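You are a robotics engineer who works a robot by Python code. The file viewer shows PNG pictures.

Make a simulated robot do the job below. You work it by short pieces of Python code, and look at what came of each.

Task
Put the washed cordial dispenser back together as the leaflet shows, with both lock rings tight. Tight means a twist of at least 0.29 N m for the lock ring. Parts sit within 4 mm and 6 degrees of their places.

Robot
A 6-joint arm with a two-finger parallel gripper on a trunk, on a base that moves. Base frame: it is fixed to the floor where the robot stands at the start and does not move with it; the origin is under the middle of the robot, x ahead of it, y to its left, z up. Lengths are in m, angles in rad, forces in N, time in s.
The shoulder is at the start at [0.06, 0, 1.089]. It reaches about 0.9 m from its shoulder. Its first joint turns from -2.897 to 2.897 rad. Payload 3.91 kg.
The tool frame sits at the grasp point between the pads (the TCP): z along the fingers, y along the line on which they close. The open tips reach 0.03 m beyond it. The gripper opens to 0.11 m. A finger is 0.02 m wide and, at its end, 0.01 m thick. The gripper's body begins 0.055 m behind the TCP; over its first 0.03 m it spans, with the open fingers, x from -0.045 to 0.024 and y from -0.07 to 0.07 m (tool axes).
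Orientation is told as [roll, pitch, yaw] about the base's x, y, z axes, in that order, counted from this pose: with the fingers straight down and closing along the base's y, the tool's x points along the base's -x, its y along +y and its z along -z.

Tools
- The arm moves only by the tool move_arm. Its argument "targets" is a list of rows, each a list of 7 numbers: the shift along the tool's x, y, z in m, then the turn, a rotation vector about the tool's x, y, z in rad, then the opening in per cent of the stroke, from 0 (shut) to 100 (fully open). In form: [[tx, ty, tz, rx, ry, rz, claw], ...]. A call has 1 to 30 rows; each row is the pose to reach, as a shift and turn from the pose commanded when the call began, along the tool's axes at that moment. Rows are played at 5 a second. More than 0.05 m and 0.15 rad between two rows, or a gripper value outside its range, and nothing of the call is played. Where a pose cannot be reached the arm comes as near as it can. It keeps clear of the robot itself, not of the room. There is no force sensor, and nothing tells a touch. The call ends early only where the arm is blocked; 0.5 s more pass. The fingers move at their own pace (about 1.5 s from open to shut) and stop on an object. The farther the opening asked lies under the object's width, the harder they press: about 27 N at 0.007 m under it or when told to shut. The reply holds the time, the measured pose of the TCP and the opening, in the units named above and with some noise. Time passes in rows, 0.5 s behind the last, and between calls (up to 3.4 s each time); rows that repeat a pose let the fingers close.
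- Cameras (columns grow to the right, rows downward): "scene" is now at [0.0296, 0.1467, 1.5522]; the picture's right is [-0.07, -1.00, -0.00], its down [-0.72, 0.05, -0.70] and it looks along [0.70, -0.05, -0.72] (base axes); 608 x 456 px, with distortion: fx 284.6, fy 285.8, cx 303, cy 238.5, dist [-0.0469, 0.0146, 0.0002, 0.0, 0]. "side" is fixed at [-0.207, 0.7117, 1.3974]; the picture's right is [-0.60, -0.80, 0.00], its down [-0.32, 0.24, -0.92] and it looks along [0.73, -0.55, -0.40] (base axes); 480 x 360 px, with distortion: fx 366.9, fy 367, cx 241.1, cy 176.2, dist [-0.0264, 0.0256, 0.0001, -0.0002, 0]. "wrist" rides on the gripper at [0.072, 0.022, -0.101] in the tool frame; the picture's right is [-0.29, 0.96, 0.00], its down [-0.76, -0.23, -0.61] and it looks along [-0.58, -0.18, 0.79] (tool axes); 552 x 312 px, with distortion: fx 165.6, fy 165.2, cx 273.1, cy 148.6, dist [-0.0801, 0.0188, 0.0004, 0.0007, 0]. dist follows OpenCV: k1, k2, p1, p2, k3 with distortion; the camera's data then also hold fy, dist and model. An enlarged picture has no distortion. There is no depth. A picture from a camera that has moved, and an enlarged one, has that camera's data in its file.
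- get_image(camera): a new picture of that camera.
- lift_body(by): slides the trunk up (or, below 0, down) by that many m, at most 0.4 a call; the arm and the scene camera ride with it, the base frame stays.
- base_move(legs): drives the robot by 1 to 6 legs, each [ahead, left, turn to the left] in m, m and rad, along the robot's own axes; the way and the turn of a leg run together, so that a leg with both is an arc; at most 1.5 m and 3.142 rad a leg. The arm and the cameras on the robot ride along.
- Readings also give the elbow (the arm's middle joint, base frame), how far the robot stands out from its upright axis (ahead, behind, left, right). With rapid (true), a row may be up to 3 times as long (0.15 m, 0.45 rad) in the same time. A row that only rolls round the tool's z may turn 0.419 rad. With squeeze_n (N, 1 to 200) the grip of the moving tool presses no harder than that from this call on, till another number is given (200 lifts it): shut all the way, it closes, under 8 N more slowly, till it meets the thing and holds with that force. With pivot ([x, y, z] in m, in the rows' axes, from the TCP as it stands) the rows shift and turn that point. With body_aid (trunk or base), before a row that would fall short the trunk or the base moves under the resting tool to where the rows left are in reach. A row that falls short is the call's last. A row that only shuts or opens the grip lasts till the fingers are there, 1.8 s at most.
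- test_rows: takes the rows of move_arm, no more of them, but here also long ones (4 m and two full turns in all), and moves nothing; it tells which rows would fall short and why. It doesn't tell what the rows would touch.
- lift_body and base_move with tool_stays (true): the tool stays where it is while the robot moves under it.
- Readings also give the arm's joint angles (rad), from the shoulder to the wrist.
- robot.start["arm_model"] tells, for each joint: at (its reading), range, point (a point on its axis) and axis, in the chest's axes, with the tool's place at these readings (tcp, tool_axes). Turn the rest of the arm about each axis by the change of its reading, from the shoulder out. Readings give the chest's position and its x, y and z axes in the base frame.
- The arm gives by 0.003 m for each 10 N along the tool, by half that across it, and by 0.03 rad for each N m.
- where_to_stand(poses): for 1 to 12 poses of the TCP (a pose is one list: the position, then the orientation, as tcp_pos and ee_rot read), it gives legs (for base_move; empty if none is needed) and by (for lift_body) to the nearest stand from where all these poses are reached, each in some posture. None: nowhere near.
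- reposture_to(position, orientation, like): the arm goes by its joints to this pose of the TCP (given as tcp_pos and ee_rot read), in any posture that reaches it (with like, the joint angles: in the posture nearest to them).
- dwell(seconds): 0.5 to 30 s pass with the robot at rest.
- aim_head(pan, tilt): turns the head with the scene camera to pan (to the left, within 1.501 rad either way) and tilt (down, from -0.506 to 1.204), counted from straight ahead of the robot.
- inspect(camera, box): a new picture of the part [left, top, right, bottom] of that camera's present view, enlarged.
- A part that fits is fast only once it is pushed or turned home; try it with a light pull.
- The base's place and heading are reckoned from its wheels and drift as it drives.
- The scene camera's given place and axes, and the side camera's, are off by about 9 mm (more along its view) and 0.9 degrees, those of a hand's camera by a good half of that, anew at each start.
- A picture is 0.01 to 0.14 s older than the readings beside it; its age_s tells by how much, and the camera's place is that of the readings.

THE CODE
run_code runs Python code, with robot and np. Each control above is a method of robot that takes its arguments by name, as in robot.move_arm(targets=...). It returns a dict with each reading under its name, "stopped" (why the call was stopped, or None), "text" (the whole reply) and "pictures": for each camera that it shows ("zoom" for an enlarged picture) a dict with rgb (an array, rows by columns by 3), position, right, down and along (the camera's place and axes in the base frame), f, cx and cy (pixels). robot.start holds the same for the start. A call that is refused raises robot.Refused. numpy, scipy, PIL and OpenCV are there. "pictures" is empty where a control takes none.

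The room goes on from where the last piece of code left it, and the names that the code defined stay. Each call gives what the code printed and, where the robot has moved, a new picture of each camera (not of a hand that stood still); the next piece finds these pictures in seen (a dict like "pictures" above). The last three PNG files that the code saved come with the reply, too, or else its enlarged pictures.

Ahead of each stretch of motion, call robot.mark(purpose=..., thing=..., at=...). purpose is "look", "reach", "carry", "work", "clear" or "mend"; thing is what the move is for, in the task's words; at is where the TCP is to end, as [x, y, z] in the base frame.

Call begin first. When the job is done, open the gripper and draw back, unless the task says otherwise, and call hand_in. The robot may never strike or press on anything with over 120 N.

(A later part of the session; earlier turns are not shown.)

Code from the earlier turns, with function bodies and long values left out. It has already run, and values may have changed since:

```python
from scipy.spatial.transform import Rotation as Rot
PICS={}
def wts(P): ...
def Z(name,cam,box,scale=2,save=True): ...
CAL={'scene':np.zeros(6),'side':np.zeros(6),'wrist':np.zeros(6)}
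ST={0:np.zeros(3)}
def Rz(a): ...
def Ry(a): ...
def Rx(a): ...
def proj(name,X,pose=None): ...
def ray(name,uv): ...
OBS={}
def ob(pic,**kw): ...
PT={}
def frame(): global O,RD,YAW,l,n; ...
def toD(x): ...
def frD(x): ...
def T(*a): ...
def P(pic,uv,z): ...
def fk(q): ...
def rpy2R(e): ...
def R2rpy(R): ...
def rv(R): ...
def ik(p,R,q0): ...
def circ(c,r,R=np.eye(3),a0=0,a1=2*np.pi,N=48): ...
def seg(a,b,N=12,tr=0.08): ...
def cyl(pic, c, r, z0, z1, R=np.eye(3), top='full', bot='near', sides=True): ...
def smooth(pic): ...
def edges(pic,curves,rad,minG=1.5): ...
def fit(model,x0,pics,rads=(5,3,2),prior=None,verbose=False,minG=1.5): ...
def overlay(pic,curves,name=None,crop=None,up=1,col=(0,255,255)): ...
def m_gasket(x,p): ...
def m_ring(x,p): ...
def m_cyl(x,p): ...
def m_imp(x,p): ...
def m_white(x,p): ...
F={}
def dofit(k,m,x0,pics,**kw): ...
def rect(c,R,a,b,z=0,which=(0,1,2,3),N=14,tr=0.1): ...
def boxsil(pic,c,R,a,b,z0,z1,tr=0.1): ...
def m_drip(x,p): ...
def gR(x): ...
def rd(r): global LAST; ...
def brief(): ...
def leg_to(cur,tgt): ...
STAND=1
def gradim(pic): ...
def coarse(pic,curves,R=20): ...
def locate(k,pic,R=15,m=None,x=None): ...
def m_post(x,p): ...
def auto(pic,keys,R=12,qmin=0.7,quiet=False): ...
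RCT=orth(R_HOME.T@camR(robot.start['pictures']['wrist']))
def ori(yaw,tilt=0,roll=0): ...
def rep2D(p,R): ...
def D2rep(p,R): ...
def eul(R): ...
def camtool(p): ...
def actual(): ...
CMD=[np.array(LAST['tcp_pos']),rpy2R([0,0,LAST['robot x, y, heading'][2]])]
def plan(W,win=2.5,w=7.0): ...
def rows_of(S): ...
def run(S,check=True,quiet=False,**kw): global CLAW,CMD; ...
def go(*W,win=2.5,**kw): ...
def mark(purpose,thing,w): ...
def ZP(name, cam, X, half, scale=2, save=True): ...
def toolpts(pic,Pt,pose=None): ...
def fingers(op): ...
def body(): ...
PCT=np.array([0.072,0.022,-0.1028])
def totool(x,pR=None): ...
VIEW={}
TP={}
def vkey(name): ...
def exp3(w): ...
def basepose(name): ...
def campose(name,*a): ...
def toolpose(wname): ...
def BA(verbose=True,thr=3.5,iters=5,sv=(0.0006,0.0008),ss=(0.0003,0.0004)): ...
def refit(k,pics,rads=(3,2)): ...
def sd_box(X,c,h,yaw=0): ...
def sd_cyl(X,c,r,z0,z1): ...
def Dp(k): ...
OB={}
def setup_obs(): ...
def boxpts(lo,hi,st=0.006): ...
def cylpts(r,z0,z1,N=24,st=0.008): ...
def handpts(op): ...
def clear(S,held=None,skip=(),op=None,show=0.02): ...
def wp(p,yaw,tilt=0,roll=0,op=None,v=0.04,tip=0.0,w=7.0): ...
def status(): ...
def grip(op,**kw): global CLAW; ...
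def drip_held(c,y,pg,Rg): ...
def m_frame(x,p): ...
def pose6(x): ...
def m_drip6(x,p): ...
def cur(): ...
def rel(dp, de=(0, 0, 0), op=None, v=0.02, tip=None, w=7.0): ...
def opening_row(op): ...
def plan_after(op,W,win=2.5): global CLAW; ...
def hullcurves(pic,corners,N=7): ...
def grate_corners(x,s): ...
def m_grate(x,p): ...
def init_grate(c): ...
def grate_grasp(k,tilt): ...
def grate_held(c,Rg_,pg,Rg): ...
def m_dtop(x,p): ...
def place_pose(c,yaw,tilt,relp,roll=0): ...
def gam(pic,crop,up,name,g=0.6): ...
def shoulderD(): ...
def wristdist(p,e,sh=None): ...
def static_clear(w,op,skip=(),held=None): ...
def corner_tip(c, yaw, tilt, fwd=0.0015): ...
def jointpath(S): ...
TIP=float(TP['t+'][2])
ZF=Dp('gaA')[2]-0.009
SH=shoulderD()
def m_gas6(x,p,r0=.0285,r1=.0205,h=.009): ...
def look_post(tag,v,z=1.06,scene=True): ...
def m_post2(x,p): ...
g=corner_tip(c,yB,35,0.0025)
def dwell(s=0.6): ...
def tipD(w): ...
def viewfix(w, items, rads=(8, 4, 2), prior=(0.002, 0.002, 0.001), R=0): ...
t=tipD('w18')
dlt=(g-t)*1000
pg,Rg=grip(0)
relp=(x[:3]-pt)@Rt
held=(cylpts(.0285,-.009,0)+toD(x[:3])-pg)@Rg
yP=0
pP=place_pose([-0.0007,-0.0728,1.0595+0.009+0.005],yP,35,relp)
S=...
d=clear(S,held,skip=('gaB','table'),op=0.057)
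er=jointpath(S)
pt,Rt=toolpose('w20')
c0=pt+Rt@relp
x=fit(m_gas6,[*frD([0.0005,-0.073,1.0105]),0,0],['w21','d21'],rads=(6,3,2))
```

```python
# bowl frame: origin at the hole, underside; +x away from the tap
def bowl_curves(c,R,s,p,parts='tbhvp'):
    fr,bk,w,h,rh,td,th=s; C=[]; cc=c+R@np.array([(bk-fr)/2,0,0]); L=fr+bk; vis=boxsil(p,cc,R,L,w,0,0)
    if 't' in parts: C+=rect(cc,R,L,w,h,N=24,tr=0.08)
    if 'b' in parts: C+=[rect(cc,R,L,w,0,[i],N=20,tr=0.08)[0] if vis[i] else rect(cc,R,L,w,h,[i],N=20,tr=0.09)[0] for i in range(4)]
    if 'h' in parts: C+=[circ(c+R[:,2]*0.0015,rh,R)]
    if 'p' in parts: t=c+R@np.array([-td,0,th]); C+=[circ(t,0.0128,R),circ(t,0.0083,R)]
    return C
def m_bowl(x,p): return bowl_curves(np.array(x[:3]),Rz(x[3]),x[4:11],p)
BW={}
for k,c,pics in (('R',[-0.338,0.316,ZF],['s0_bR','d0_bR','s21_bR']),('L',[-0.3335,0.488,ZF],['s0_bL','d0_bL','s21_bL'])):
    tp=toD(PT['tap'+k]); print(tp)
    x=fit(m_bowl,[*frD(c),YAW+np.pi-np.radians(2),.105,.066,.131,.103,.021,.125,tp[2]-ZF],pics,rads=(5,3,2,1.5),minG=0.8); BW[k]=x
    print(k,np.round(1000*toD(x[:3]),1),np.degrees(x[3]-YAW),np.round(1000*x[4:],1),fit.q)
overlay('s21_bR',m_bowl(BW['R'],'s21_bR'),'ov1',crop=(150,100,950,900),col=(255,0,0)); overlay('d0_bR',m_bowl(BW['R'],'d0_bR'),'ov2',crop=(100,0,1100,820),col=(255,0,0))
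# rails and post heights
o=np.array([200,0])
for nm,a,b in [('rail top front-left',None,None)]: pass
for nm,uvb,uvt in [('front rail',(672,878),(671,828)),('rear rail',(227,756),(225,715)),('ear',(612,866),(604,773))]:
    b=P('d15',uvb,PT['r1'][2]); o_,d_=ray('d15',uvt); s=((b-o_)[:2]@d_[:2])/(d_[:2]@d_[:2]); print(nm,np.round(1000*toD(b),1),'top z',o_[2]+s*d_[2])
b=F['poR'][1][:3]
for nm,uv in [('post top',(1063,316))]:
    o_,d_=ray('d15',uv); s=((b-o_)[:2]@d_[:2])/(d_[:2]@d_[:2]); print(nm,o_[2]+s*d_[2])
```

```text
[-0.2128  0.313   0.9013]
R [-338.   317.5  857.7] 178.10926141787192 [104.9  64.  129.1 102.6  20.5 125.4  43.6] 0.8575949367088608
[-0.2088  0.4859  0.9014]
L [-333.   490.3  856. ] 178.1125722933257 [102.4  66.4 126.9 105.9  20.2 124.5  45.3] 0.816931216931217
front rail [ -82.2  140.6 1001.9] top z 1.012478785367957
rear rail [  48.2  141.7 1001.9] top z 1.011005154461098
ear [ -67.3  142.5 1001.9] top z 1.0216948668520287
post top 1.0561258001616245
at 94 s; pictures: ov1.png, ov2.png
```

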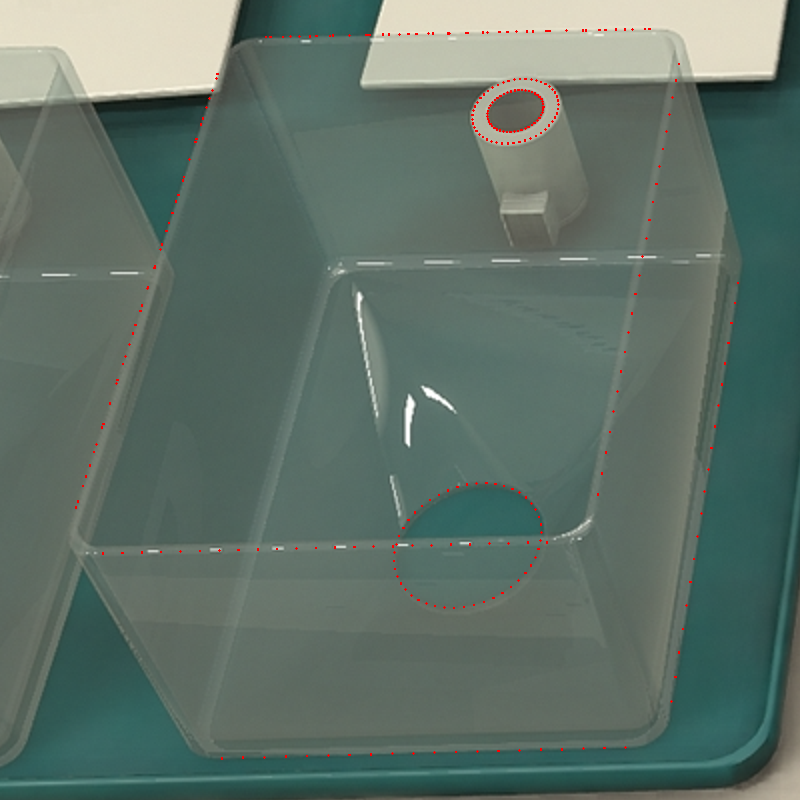

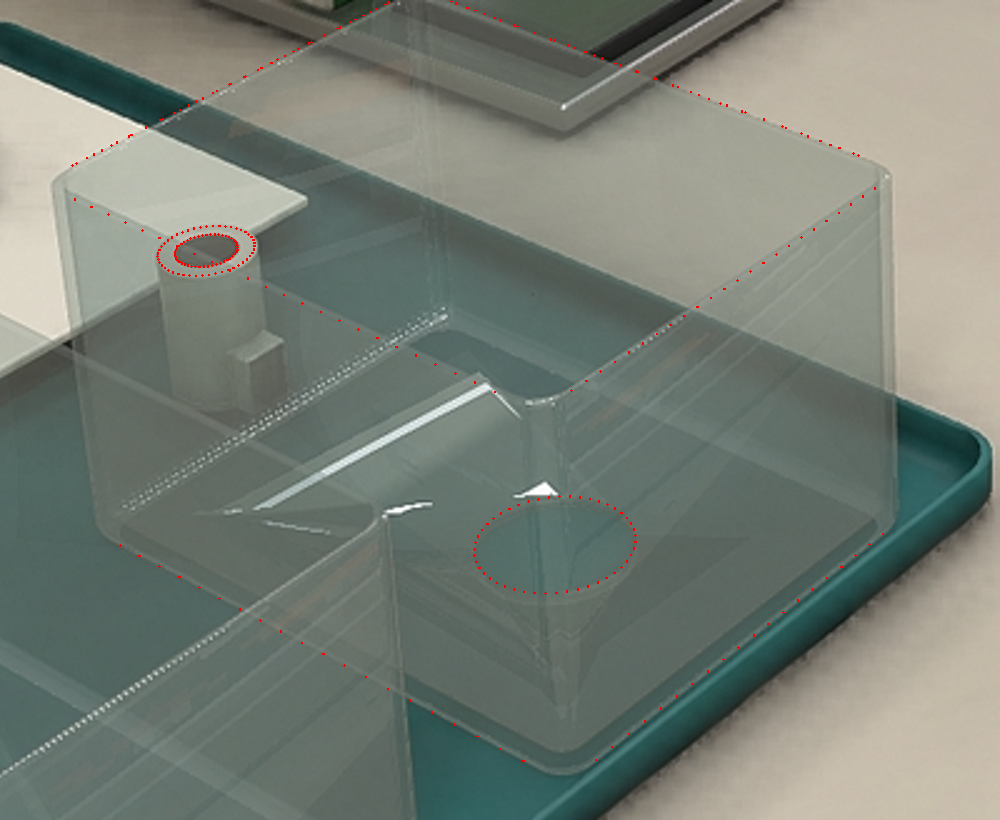

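```python
ZRIM=1.1145; ZRT=1.0487
def sd_bowl(X,v0):
    d2=sd_box(X*[1,1,0],[-0.0195,v0,0],[0.085,0.065,1]); shell=np.abs(d2+0.0015)-0.0015
    q=np.stack([shell,X[:,2]-ZRIM],1); return np.linalg.norm(np.maximum(q,0),axis=1)+np.minimum(q.max(1),0)
def handpts2(op):
    z0=TIP
    return np.concatenate([boxpts([-.045,-.0557,z0-.12],[.024,.0557,z0-.085],0.003),boxpts([-.015,-.014,-.024],[.015,.014,.002],0.004)@RCT.T+PCT+RCT@CAL['wrist'][:3],boxpts([-.011,op/2,z0-.085],[.011,op/2+.0145,z0-.028]),boxpts([-.011,-op/2-.0145,z0-.085],[.011,-op/2,z0-.028])])
HP=handpts2(0.062)
def ringpose(al,th,ph,h,f,zt=ZRT,v0=0):
    R0=ori(0,th,ph); ey=R0[:,1]
    # low corners of both pads; the higher one is h under the ring's top and f short of the axis
    half=0.0257/np.hypot(ey[0],ey[1]); yaw0=np.degrees(np.arctan2(-ey[0],ey[1]))
    R0=Rz(-np.radians(yaw0))@R0; ey=R0[:,1]
    mid=np.array([-f,0,zt-h-abs(ey[2])*half]); p=mid-R0@np.array([0.0097,0,TIP])
    Q=Rz(np.radians(al)); return Q@p+[0,v0,0],Q@R0
def stroke(th,ph,h,f,shu=-0.781,mc=0.002,mr=0.696,zt=ZRT):
    ok=[]
    for al in range(-50,51,1):
        p,R=ringpose(al,th,ph,h,f,zt); r=np.linalg.norm(p-R[:,2]*0.205-[shu,0,1.149])
        ok.append(r<=mr and sd_bowl(p+HP@R.T,0).min()>=mc)
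    best=(0,0,0); i=0
    while i<len(ok):
        if ok[i]:
            j=i
            while j+1<len(ok) and ok[j+1]: j+=1
            if j-i>best[0]: best=(j-i,i-50,j-50)
            i=j
        i+=1
    return best
for shu in (-0.781,-0.776,-0.74):
  for h in (0.003,0.005,0.008):
    res=[(stroke(th,ph,h,0.004,shu),th,ph) for th in ((24,25,26,27,28,30) if shu<-0.75 else (14,16,18,20,22)) for ph in (0,5,10)]
    res.sort(reverse=True); print(shu,h,res[:3])
pt,Rt=toolpose('w15')
def boxedges(lo,hi):
    K=np.array([[a,b,c] for a in (lo[0],hi[0]) for b in (lo[1],hi[1]) for c in (lo[2],hi[2])]); return [seg(K[i],K[j],14,0) for i in range(8) for j in range(i) if bin(i^j).count('1')==1]
overlay('d15',[pt+c@Rt.T for c in boxedges([-.045,-.0557,TIP-.12],[.024,.0557,TIP-.085])]+[pt+(c@RCT.T+PCT+RCT@CAL['wrist'][:3])@Rt.T for c in boxedges([-.015,-.014,-.024],[.015,.014,.002])]+[pt+c@Rt.T for s in(1,-1) for c in boxedges([-.0097,s*.0285,TIP-.028],[.0097,s*.0385,TIP])],'ov1',crop=(400,0,1200,500),up=1.5)
```

```text
-0.781 0.003 [((18, -20, -2), 26, 5), ((18, -20, -2), 25, 5), ((13, -15, -2), 27, 5)]
-0.781 0.005 [((16, -19, -3), 25, 5), ((9, -12, -3), 26, 5), ((8, -4, 4), 30, 0)]
-0.781 0.008 [((8, -4, 4), 30, 0), ((8, -4, 4), 28, 0), ((8, -4, 4), 27, 0)]
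-0.776 0.003 [((32, -16, 16), 25, 0), ((23, -25, -2), 25, 5), ((22, -24, -2), 24, 5)]
-0.776 0.005 [((21, -24, -3), 24, 5), ((16, -19, -3), 25, 5), ((10, -5, 5), 24, 0)]
-0.776 0.008 [((10, -5, 5), 24, 0), ((8, -4, 4), 30, 0), ((8, -4, 4), 28, 0)]
-0.74 0.003 [((92, -46, 46), 22, 0), ((82, -41, 41), 20, 0), ((66, -33, 33), 18, 0)]
-0.74 0.005 [((92, -46, 46), 22, 0), ((82, -41, 41), 20, 0), ((66, -33, 33), 18, 0)]
-0.74 0.008 [((68, -34, 34), 18, 0), ((46, -50, -4), 20, 5), ((46, -50, -4), 18, 5)]
at 94 s; pictures: ov1.png
```

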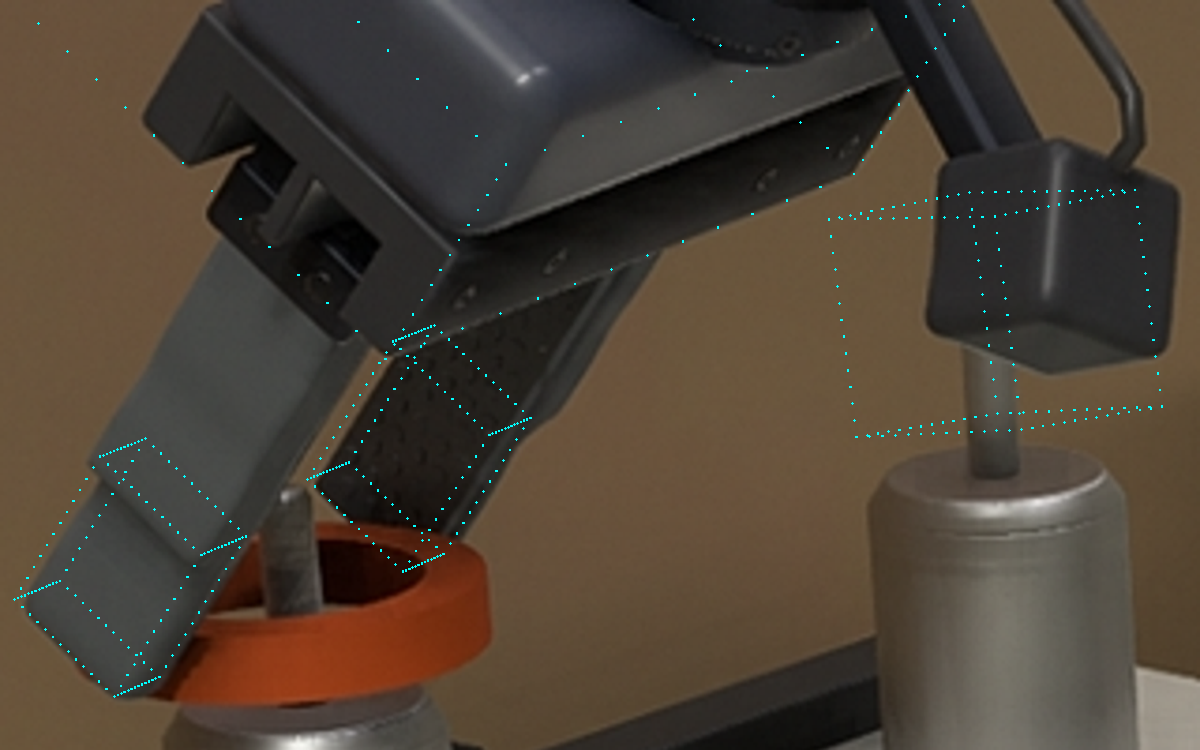

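```python
Z('d22_u','side',[270,255,430,360],2.5); Z('s22_u','scene',[150,370,330,456],2)
for z in (0.14,0.15,0.16):
    print(z,[np.round(1000*toD(P('s_under',uv,z))[:2]) for uv in [(295,880),(610,722),(990,535)]],[np.round(1000*toD(P('w_under',uv,z))[:2]) for uv in [(500,262),(700,100),(830,0)]],[np.round(1000*toD(P('d_under',uv,z))[:2]) for uv in [(332,716),(452,497)]])
print(toD(PT['k1']),toD(PT['k4']),'base',rep2D([*LAST['chest position'][:2],0],np.eye(3))[0],LAST['robot x, y, heading'],LAST['chest axes'])
```

```text
0.14 [array([-544.,  597.]), array([-536.,  116.]), array([-527., -645.])] [array([-534., -236.]), array([-545.,  107.]), array([-545.,  285.])] [array([-534., -187.]), array([-534., -551.])]
0.15 [array([-546.,  594.]), array([-537.,  117.]), array([-529., -638.])] [array([-536., -236.]), array([-547.,  103.]), array([-547.,  280.])] [array([-536., -179.]), array([-536., -540.])]
0.16 [array([-548.,  592.]), array([-539.,  117.]), array([-531., -632.])] [array([-538., -237.]), array([-549.,  100.]), array([-549.,  275.])] [array([-539., -170.]), array([-539., -529.])]
[-0.4846 -0.1872  0.1484] [-0.4876  0.0523  0.1483] base [-0.851  -0.0752  0.    ] [0.0847, -0.1654, 0.32] [[0.9492, 0.3148, -0.0012], [-0.3148, 0.9492, -0.0005], [0.001, 0.0008, 1.0]]
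at 94 s; pictures: d22_u.png, s22_u.png
```

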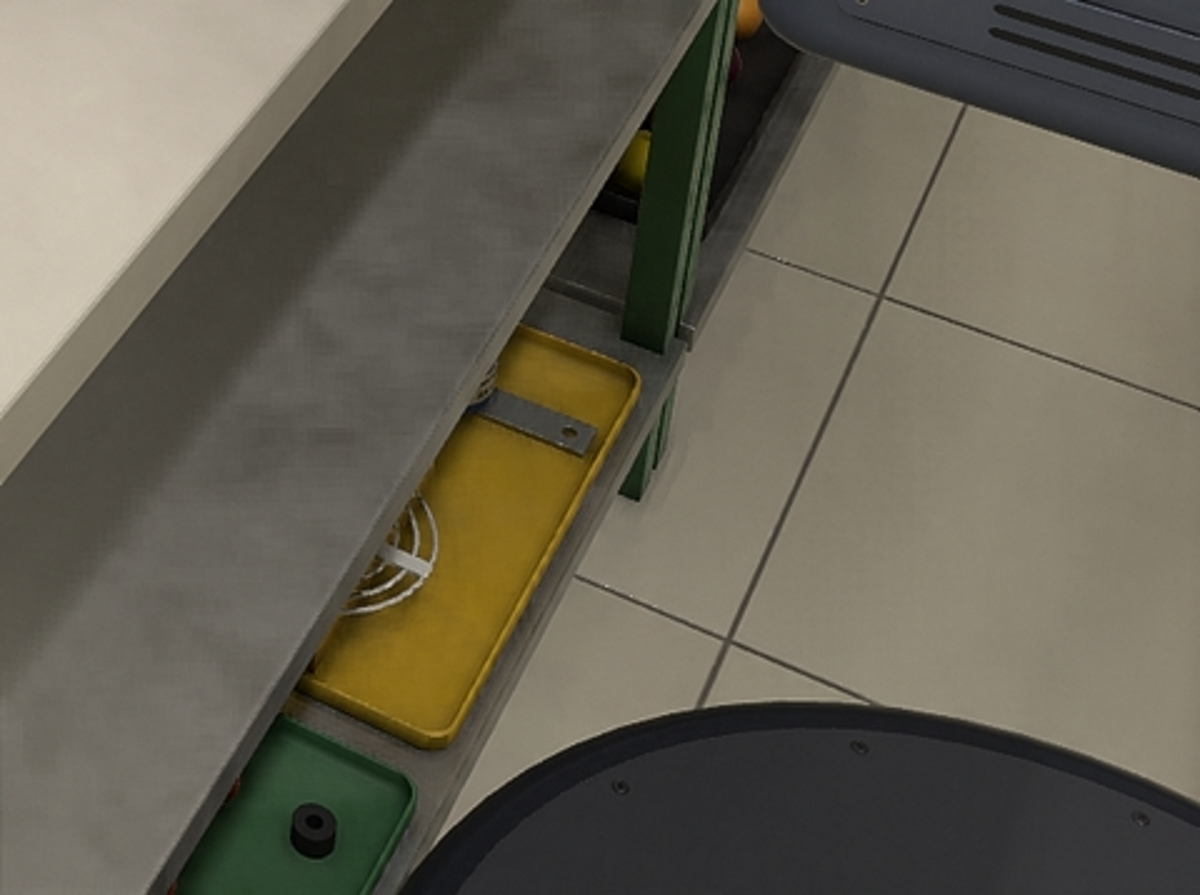

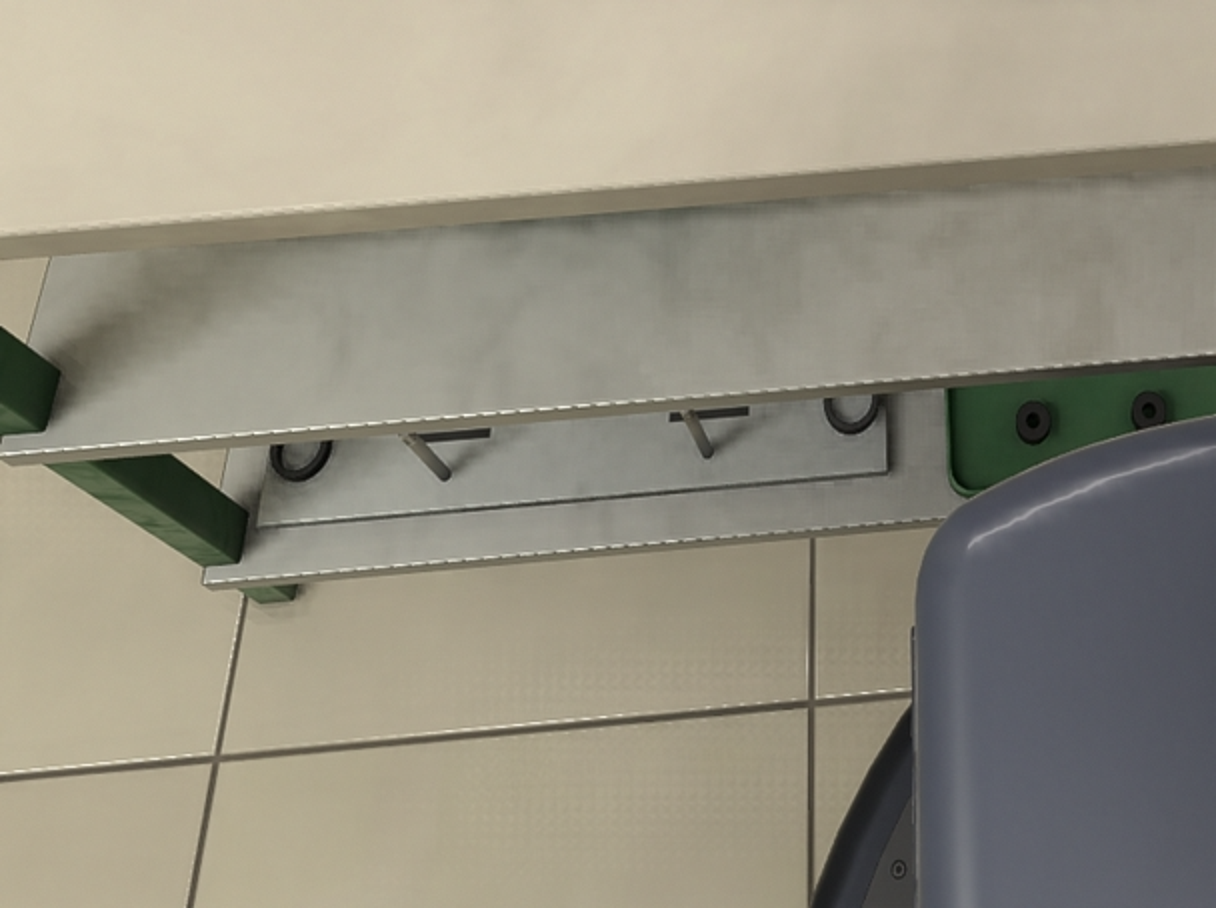

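```python
print([np.round(1000*toD(P('s22_u',uv,0.135))[:2]) for uv in [(205,580),(940,518)]],[np.round(1000*toD(P('d22_u',uv,0.135))[:2]) for uv in [(686,343),(460,770)]])
OB.pop('gaB',None)
BS=np.array([.1045,.0655,.130,.1035,.0207,.125,.044])
def m_bowl6(x,p,parts='tbhp'): return bowl_curves(np.array(x[:3]),pose6(x),BS,p,parts)
BP={}
for k,pics in (('R',['s0_bR','d0_bR','s21_bR']),('L',['s0_bL','d0_bL','s21_bL'])):
    x=fit(m_bowl6,[*BW[k][:2],ZF+0.0005,BW[k][3],0,0],pics,rads=(3,2,1.5),minG=0.8,prior=[1,1,.0003,1,1e-4,1e-4]); BP[k]=x; print(k,np.round(1000*toD(x[:3]),1),np.degrees(x[3]-YAW),fit.q)
    c=toD(x[:3]); yw=np.degrees(x[3]-YAW)
    OB['bowl'+k]=lambda X,c=c,yw=yw:(lambda Y:sd_bowl(Y+[0,0,ZRIM-0.1035],0))((X-c)@Rz(np.radians(yw)))
OB['lids']=lambda X:np.min([np.minimum(sd_box(X,[u,v,0.865],[.087,.067,.007]),sd_cyl(X,[u,v],.014,.86,.897)) for u,v in ((-0.090,0.306),(-0.085,0.488))],0)
GB=np.array([-0.040,0.0636,0.1035-0.020])   # TCP in the bowl's frame
def bowl_grasp(k):
    x=BP[k]; yw=np.degrees(x[3]-YAW); return toD(x[:3])+Rz(np.radians(yw))@GB,yw
g,yw=bowl_grasp('R'); base0=rep2D([*LAST['chest position'][:2],0],np.eye(3))[0]; dB=np.array([-0.846,0.105,0])-base0; print(g,yw,dB)
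hov=g+[0,0,0.075]
S=plan_after(65,[rel([-6,-1,30],v=0.025),rel([-75,0,80],v=0.04),wp([-0.26,-0.02,1.12],60,25,op=30,w=8),wp(hov-dB,yw,30,w=8)])
d=clear(S); er=jointpath(S)
mark('reach','bowl',wp(g,yw,30))
assert d>-0.003 and er<1e-4 and run(S)
```

```text
[array([-542.,  601.]), array([-538.,  118.])] [array([-529., -696.]), array([-534., -278.])]
R [-337.2  317.3  856.6] 178.12452706995788 0.7967914438502673
L [-333.   490.4  856.7] 178.0862809618627 0.7771911298838438
[-0.2993  0.2524  0.9401] 178.12452706995788 [0.005  0.1802 0.    ]
rows 29 near: {'fing-housing': (np.float64(-0.3), 0), 'fing-posts': (np.float64(11.2), 2), 'body-posts': (np.float64(16.2), 0)}
joint min [-0.24  0.64  0.    0.49 -0.01  0.7  -2.89] max [0.04 1.26 0.   1.32 0.49 1.69 0.01] step [0.03 0.12 0.   0.16 0.11 0.06 0.21] err 0.0
t 101.1 stop None tipD [-319.6   74.5  991.5] eul [177.72  29.95   0.22] cam-cmd [-1.5  1.9  0.6] read-cmd [0.2 0.6 1.9] deg [-0.19 -0.04 -0.29] open 0.0297 q [-0.244, 1.072, 0.0, 0.883, 0.136, 1.691, -2.882] trunk 0.003
at 101 s; pictures: scene, wrist, side
```

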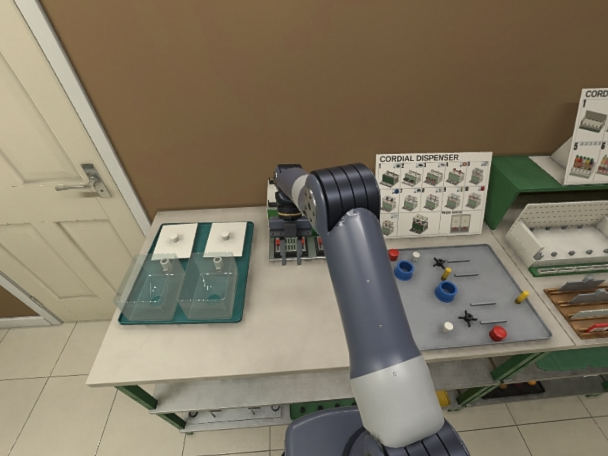

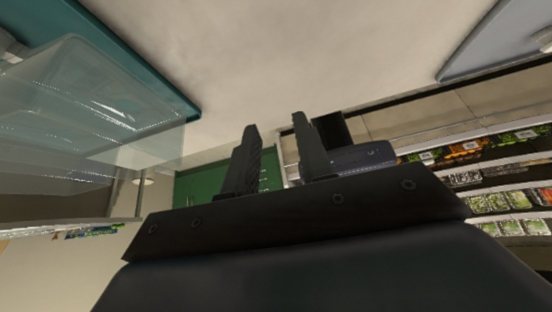

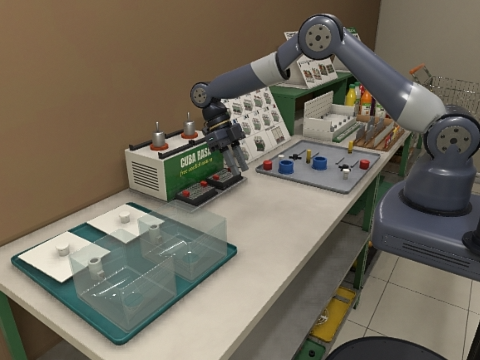

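```python
Q=Rz(-0.0019); c_=np.array([0.471,-0.3874,0]); CMD=[c_+Q@(CMD[0]-c_),Q@CMD[1]]
def basepose_rep():
    ax=np.array(LAST['chest axes']); return np.array([*LAST['robot x, y, heading'][:2],np.arctan2(ax[0][1],ax[0][0])])
def drive(u,v,yaw=0.0):
    global STAND,CMD,SH
    b0=basepose_rep(); p,R=D2rep([u,v,0],Rz(np.radians(yaw))); leg=leg_to(b0,[p[0],p[1],np.arctan2(R[1,0],R[0,0])])
    if abs(leg[2])<0.008: leg[2]=0.
    print('leg',leg); old=STAND; STAND+=1; ST[STAND]=ST[old].copy()
    r=rd(robot.base_move(legs=[leg])); b1=basepose_rep(); print(r['stopped'],b0,b1)
    Q=Rz(b1[2]-b0[2]); CMD=[Q@(CMD[0]-[b0[0],b0[1],0])+[b1[0],b1[1],0],Q@CMD[1]]; SH=shoulderD()
drive(-0.846,0.105)
status()
ZP('s23_top','scene',[-0.06,0,0.97],58); ZP('s23_t','scene',[-0.33,-0.40,0.88],70,save=False); ZP('s23_b','scene',[-0.22,0.45,0.88],85)
Z('w23','wrist',[120,0,430,180],2.2)
auto('s23_top',['poL','poR'],R=15); auto('s23_t',['riA','riB','piA','imA','imB','whA','whB','reA','reB'],R=12)
```

```text
leg [0.005949944852855544, 0.1796193328351853, 0.0]
None [ 0.0847 -0.1655  0.3201] [0.035  0.0085 0.3172]
t 102.7 stop None tipD [-310.7  250.6  991.5] eul [177.57  29.96   0.15] cam-cmd [-2.5 -0.7  0.6] read-cmd [-3.  -1.7  1.6] deg [-0.13 -0.03 -0.2 ] open 0.0297 q [-0.243, 1.07, 0.0, 0.885, 0.136, 1.691, -2.883] trunk 0.003
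s23_top [('poL', [27.4, -29.2], 0.7), ('poR', [29.6, 4.9], 0.4)]
s23_t [('riA', [-4.9, -1.9], 0.97), ('riB', [-5.6, -2.6], 0.94), ('piA', [-6.0, -2.0], 0.88), ('imA', [-5.5, -1.8], 0.92), ('imB', [-5.8, -3.4], 0.91), ('whA', [-5.1, -1.3], 0.61), ('whB', [-5.1, -3.7], 0.82), ('reA', [-4.8, -1.4], 1.0), ('reB', [-7.3, -4.0], 1.0)]
at 103 s; pictures: scene, wrist, side, s23_top.png, s23_b.png, w23.png
```

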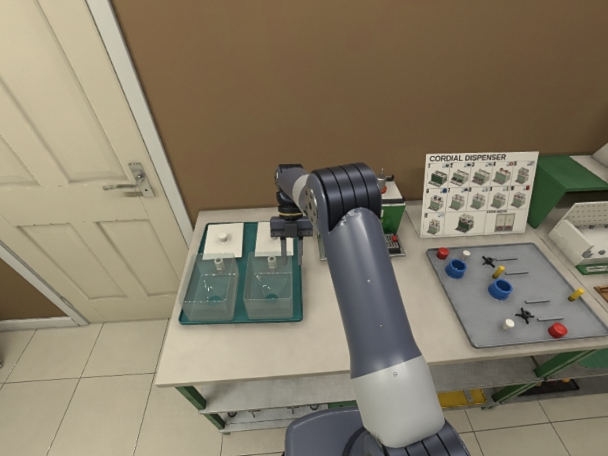

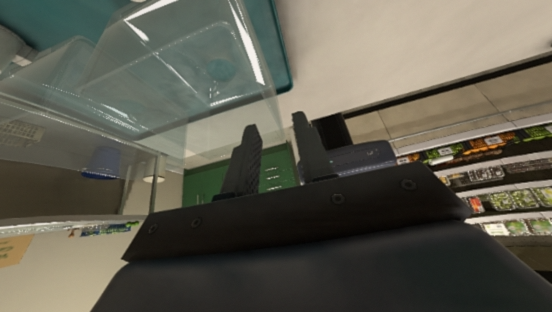

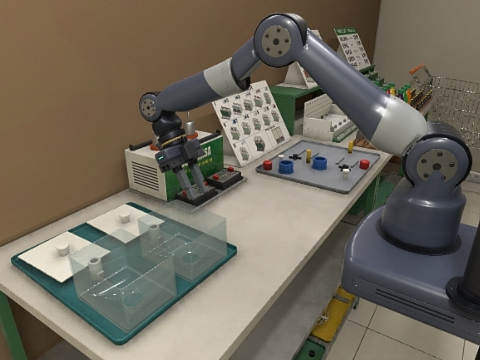

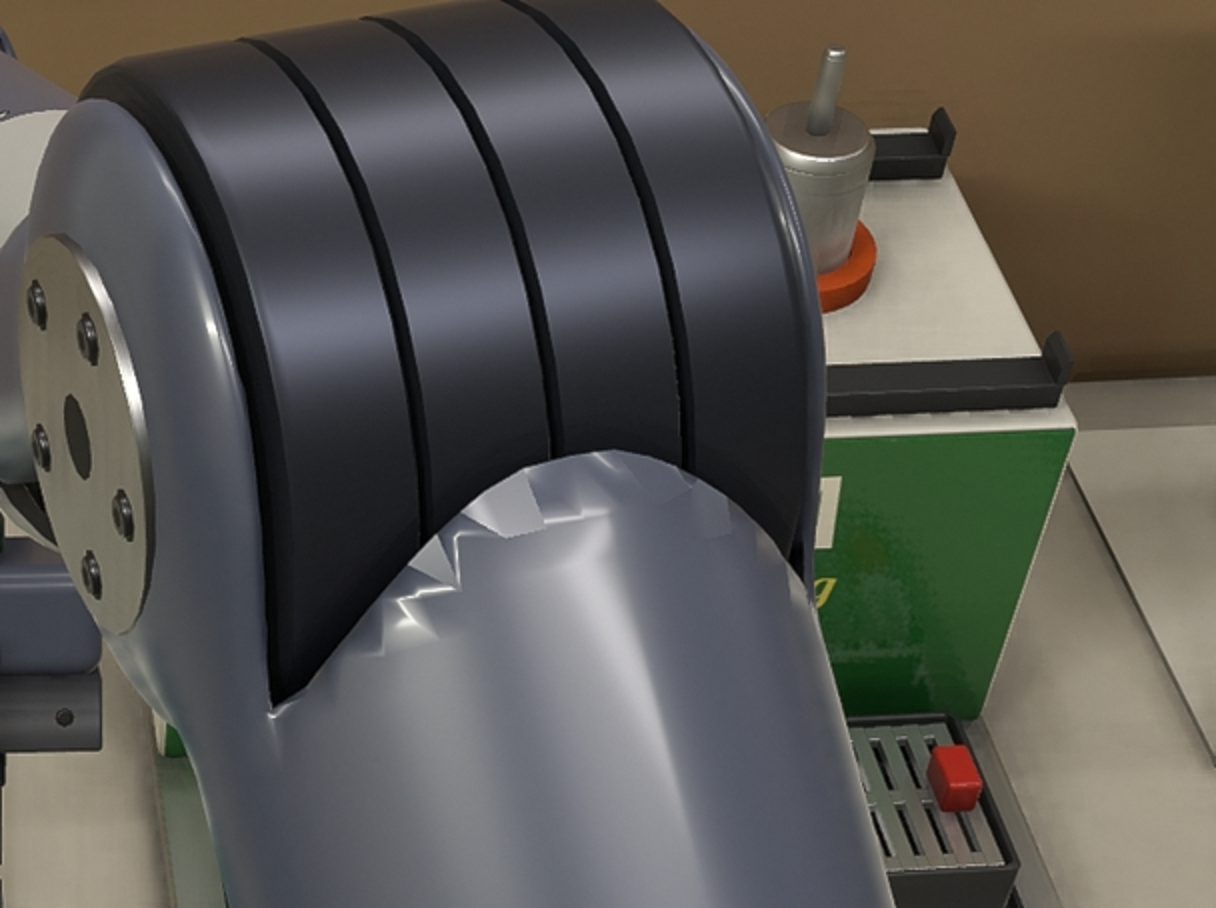

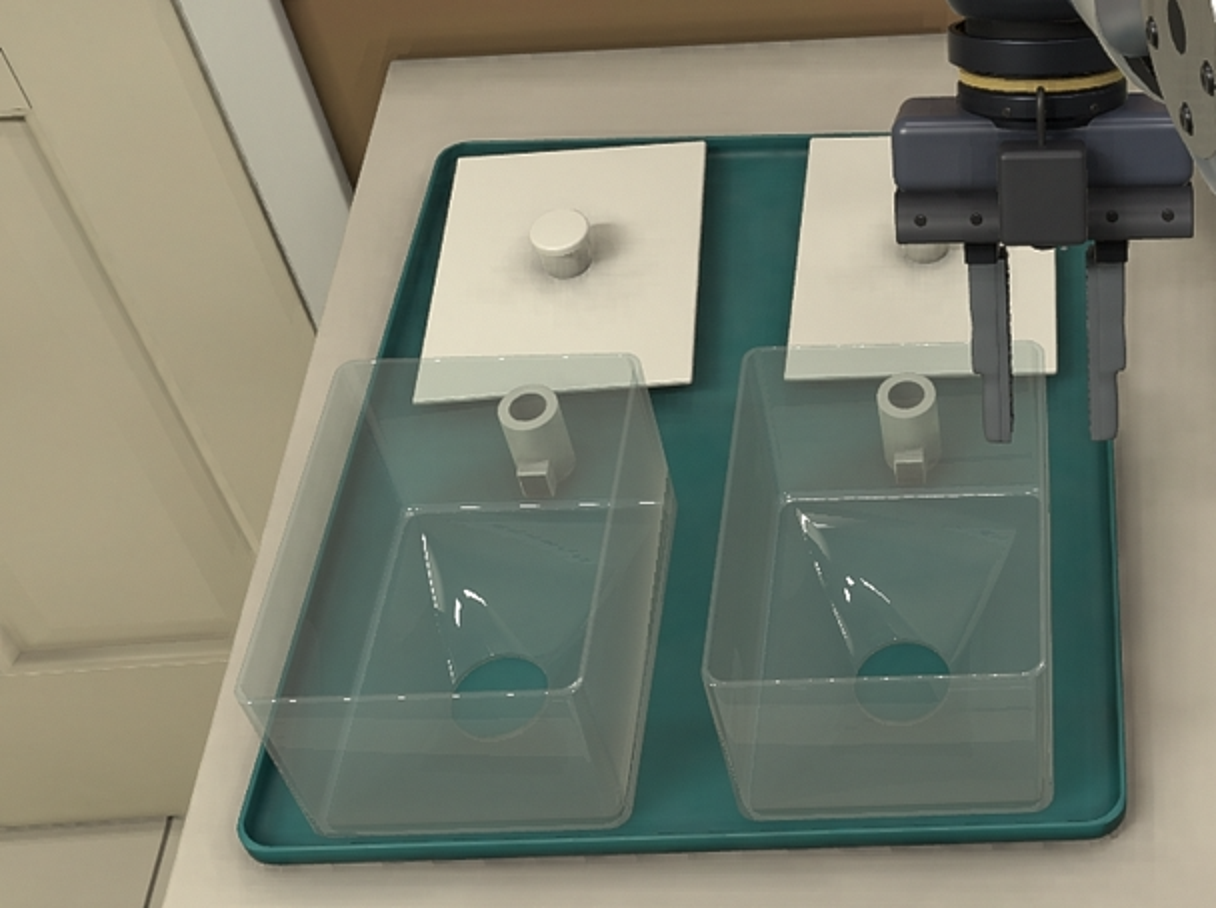

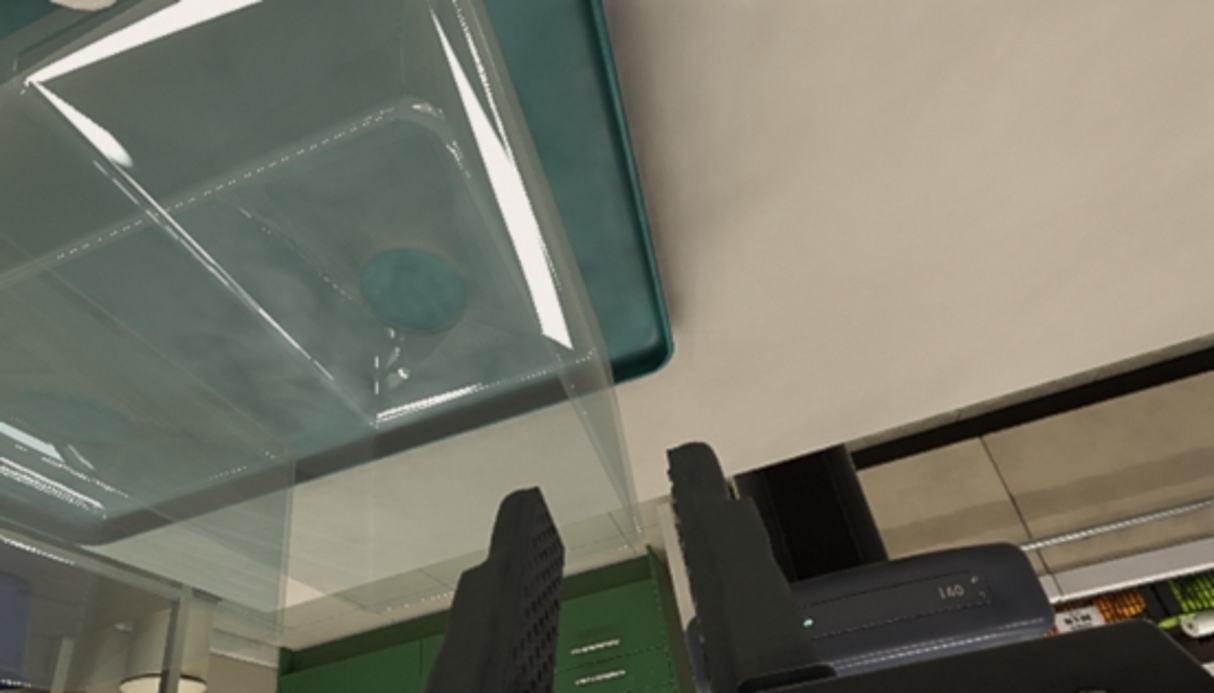

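```python
OBS['m_poL'].pop('s23_top',None); OBS['m_poR'].pop('s23_top',None); OBS['m_gaB'].pop('w18',None)
ob('s23_top',shR=(836,50),gTR=(1074,429),r4=(1056,406))
ob('s23_b',lL1=(458,157),lL2=(705,141),lL3=(692,381),lL4=(414,401),lR1=(810,138),lR4=(785,378),knL=(560,229),tapL=(527,406),tapR=(906,394))
for k in list(VIEW):
    if k in (vkey('w18'),vkey('w20')): del VIEW[k]
BA(sv=(0.001,0.001)); TIP=float(TP['t+'][2]); ZF=Dp('gaA')[2]-0.009; SH=shoulderD(); print(TIP,ZF,SH,Dp('poL'),Dp('poR'))
for k,pics in (('R',['s0_bR','d0_bR','s21_bR','s23_b']),('L',['s0_bL','d0_bL','s21_bL','s23_b'])):
    x=fit(m_bowl6,[*BP[k][:2],ZF+0.0005,BP[k][3],0,0],pics,rads=(3,2,1.5),minG=0.8,prior=[1,1,.0003,1,1e-4,1e-4]); BP[k]=x; print(k,np.round(1000*toD(x[:3]),1),np.degrees(x[3]-YAW),fit.q)
overlay('w23',m_bowl6(BP['R'],'w23','tbh'),'ov1',col=(255,0,0))
print('cmd',np.round(1000*rep2D(*CMD)[0],1),'cam',np.round(1000*toD(toolpose('w23')[0]),1),bowl_grasp('R'))
```

```text
scene [-2.7  0.5 -1.1  0.1 -3.  -5.6] +- [1.1 1.4 1.3 1.2 1.2 1. ]
side [ 2.2  4.4 -2.  -5.6 -2.   0.9] +- [1.7 1.6 1.8 0.8 1.3 0.9]
wrist [-2.8 -1.   5.8  1.3  0.6  1.9] +- [0.2 1.1 1.  1.2 1.4 1.2]
stands {1: [-0.7, 0.1, 5.9], 2: [-1.0, -0.6, 4.9]} chi 149
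  big w0_t whB [ 2.8 -2.8]
  big w2 m_drA [-2.2  3.1]
views [[1.7, 0.2, -0.4, -0.1, 0.6, 0.2], [0.3, -0.1, 0.2, 0.1, 0.0, -0.2], [-0.1, -0.5, 0.2, -0.2, -0.1, -0.1], [-0.3, -0.0, -0.5, 0.2, 0.1, 0.1]]
0.026427164102959175 0.8572290032205296 [-0.7836  0.1034  1.1458] [0.0007 0.0731 1.0022] [ 0.0005 -0.0729  1.0022]
R [-336.9  317.1  857.4] 178.16305192002608 0.80622009569378
L [-332.7  490.2  857.4] 178.13038890219627 0.7824367088607594
cmd [-295.3  249.6 1014.5] cam [-297.7  248.8 1015.1] (array([-0.299 ,  0.2523,  0.9409]), np.float64(178.16305192002608))
at 103 s; pictures: ov1.png
```

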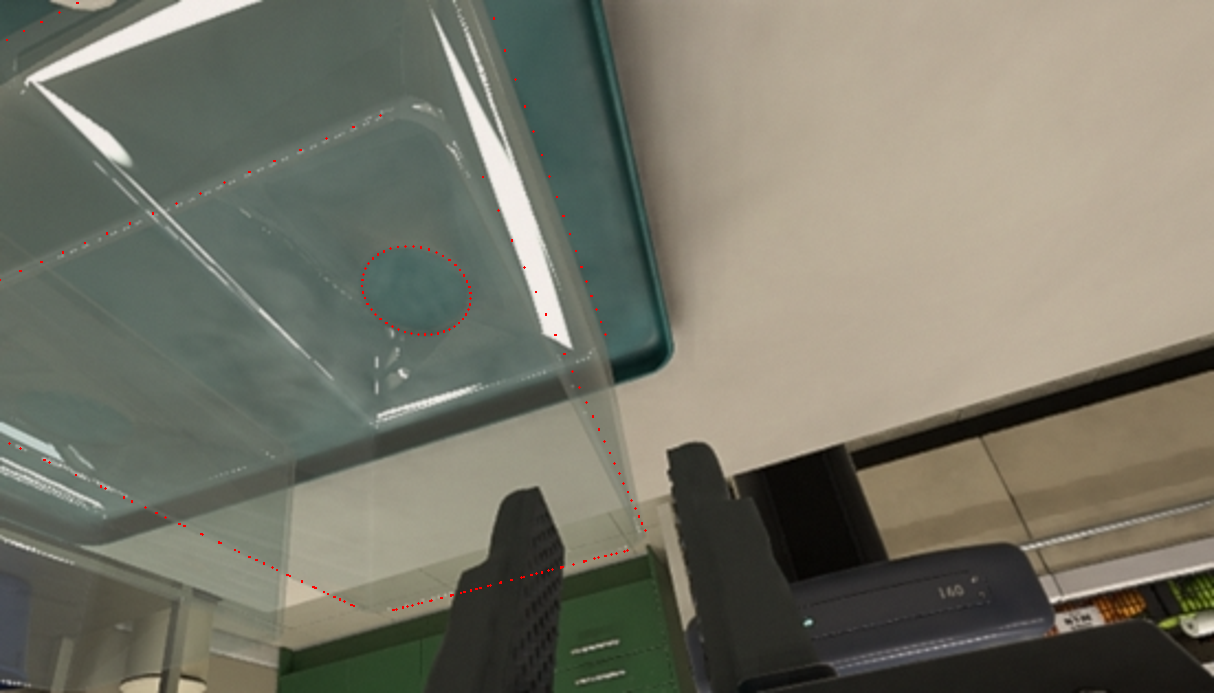

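```python
for k in 'RL':
    c=toD(BP[k][:3]); yw=np.degrees(BP[k][3]-YAW)
    OB['bowl'+k]=lambda X,c=c,yw=yw:(lambda Y:sd_bowl(Y+[0,0,ZRIM-0.1035],0))((X-c)@Rz(np.radians(yw)))
g,yw=bowl_grasp('R')
S=plan([wp(g+[0.0015,0.0015,0.04],yw,30,v=0.025),wp(g+[0.0015,0.0015,0],yw,30,v=0.018)],win=2); d=clear(S); assert d>0.005 and run(S)
pg,Rg=grip(0); assert 0.0005<LAST['opening']<0.006
BOWLPTS=np.concatenate([boxpts([-.1045,-.065,0],[.0655,.065,.1035],0.01),cylpts(.0128,0,.044)+[-.125,0,0]]); BOWLPTS=BOWLPTS[np.hypot(BOWLPTS[:,0],BOWLPTS[:,1])>0.0207]; BOWLPTS=BOWLPTS[~((BOWLPTS[:,2]>0.1)&(np.abs(BOWLPTS[:,1])<0.06)&(BOWLPTS[:,0]>-0.1)&(BOWLPTS[:,0]<0.06))]
heldB=(BOWLPTS-GB)@ori(0,30)
S=plan([rel([0,0,25],v=0.012),rel([-10,-15,125],v=0.03)]); d=clear(S,heldB,skip=('bowlR','table'),op=0.003); er=jointpath(S)
mark('carry','bowl',wp(np.array([0.0005,-0.0729,1.011])+GB,0,30)); assert d>0.004 and er<1e-4 and run(S)
def bowl_pred(w):
    pt,Rt=toolpose(w); Rb=Rt@ori(0,30).T; e=Rot.from_matrix(Rb).as_euler('ZYX'); return np.array([*(pt-Rb@GB),*e])
Z('w24','wrist',[60,0,400,200],2.2,save=False); c=toD(bowl_pred('w24')[:3]); ZP('d24','side',c+[0.02,0,0.05],75,2.5,save=False); ZP('s24','scene',c+[0.02,0,0.05],75,save=False)
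x0=bowl_pred('w24'); x=fit(m_bowl6,x0,['d24','s24','w24'],rads=(6,4,2,1.5),minG=0.8); print(np.round(1000*toD(x[:3]),1),np.round(1000*toD(x0[:3]),1),np.degrees(x[3:]-x0[3:]),fit.q)
overlay('d24',m_bowl6(x,'d24'),'ov1',col=(255,0,0)); overlay('s24',m_bowl6(x,'s24'),'ov2',col=(255,0,0))
```

```text
rows 6 near: {'fing-bowlR': (np.float64(12.2), 4), 'body-bowlR': (np.float64(18.1), 5)}
t 104.3 stop None tipD [-314.6  254.6  917. ] eul [177.67  29.96   0.25] cam-cmd [-3.7  0.5 -0.4] read-cmd [-2.4 -0.5  2.1] deg [-0.22 -0.03 -0.37] open 0.0297 q [-0.251, 1.187, 0.0, 0.899, 0.138, 1.56, -2.896] trunk 0.003
t 105.0 stop None tipD [-314.2  253.6  917.3] eul [178.18  29.92   0.13] cam-cmd [-3.4 -0.4 -0.1] read-cmd [-2.3 -0.3  2.2] deg [-0.11 -0.08  0.08] open 0.0031 q [-0.253, 1.187, 0.0, 0.899, 0.136, 1.564, -2.901] trunk 0.003
rows 8 near: {}
joint min [-0.25  0.97  0.    0.88  0.13  1.56 -2.9 ] max [-0.23  1.19  0.    0.91  0.14  1.76 -2.9 ] step [0.01 0.05 0.   0.02 0.   0.04 0.  ] err 0.0
t 107.0 stop None tipD [-324.2  240.1 1043.7] eul [177.94  30.01   0.62] cam-cmd [-3.3  1.2  1.3] read-cmd [-3.6  1.8  0.6] deg [-0.53  0.03  0.08] open 0.0031 q [-0.236, 0.963, 0.0, 0.927, 0.124, 1.759, -2.889] trunk 0.003
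[-347.2  303.8  983.9] [-349.1  303.9  982.5] [ 0.0231 -0.2021 -0.2875] 0.734375
at 107 s; pictures: scene, wrist, side, ov1.png, ov2.png
```

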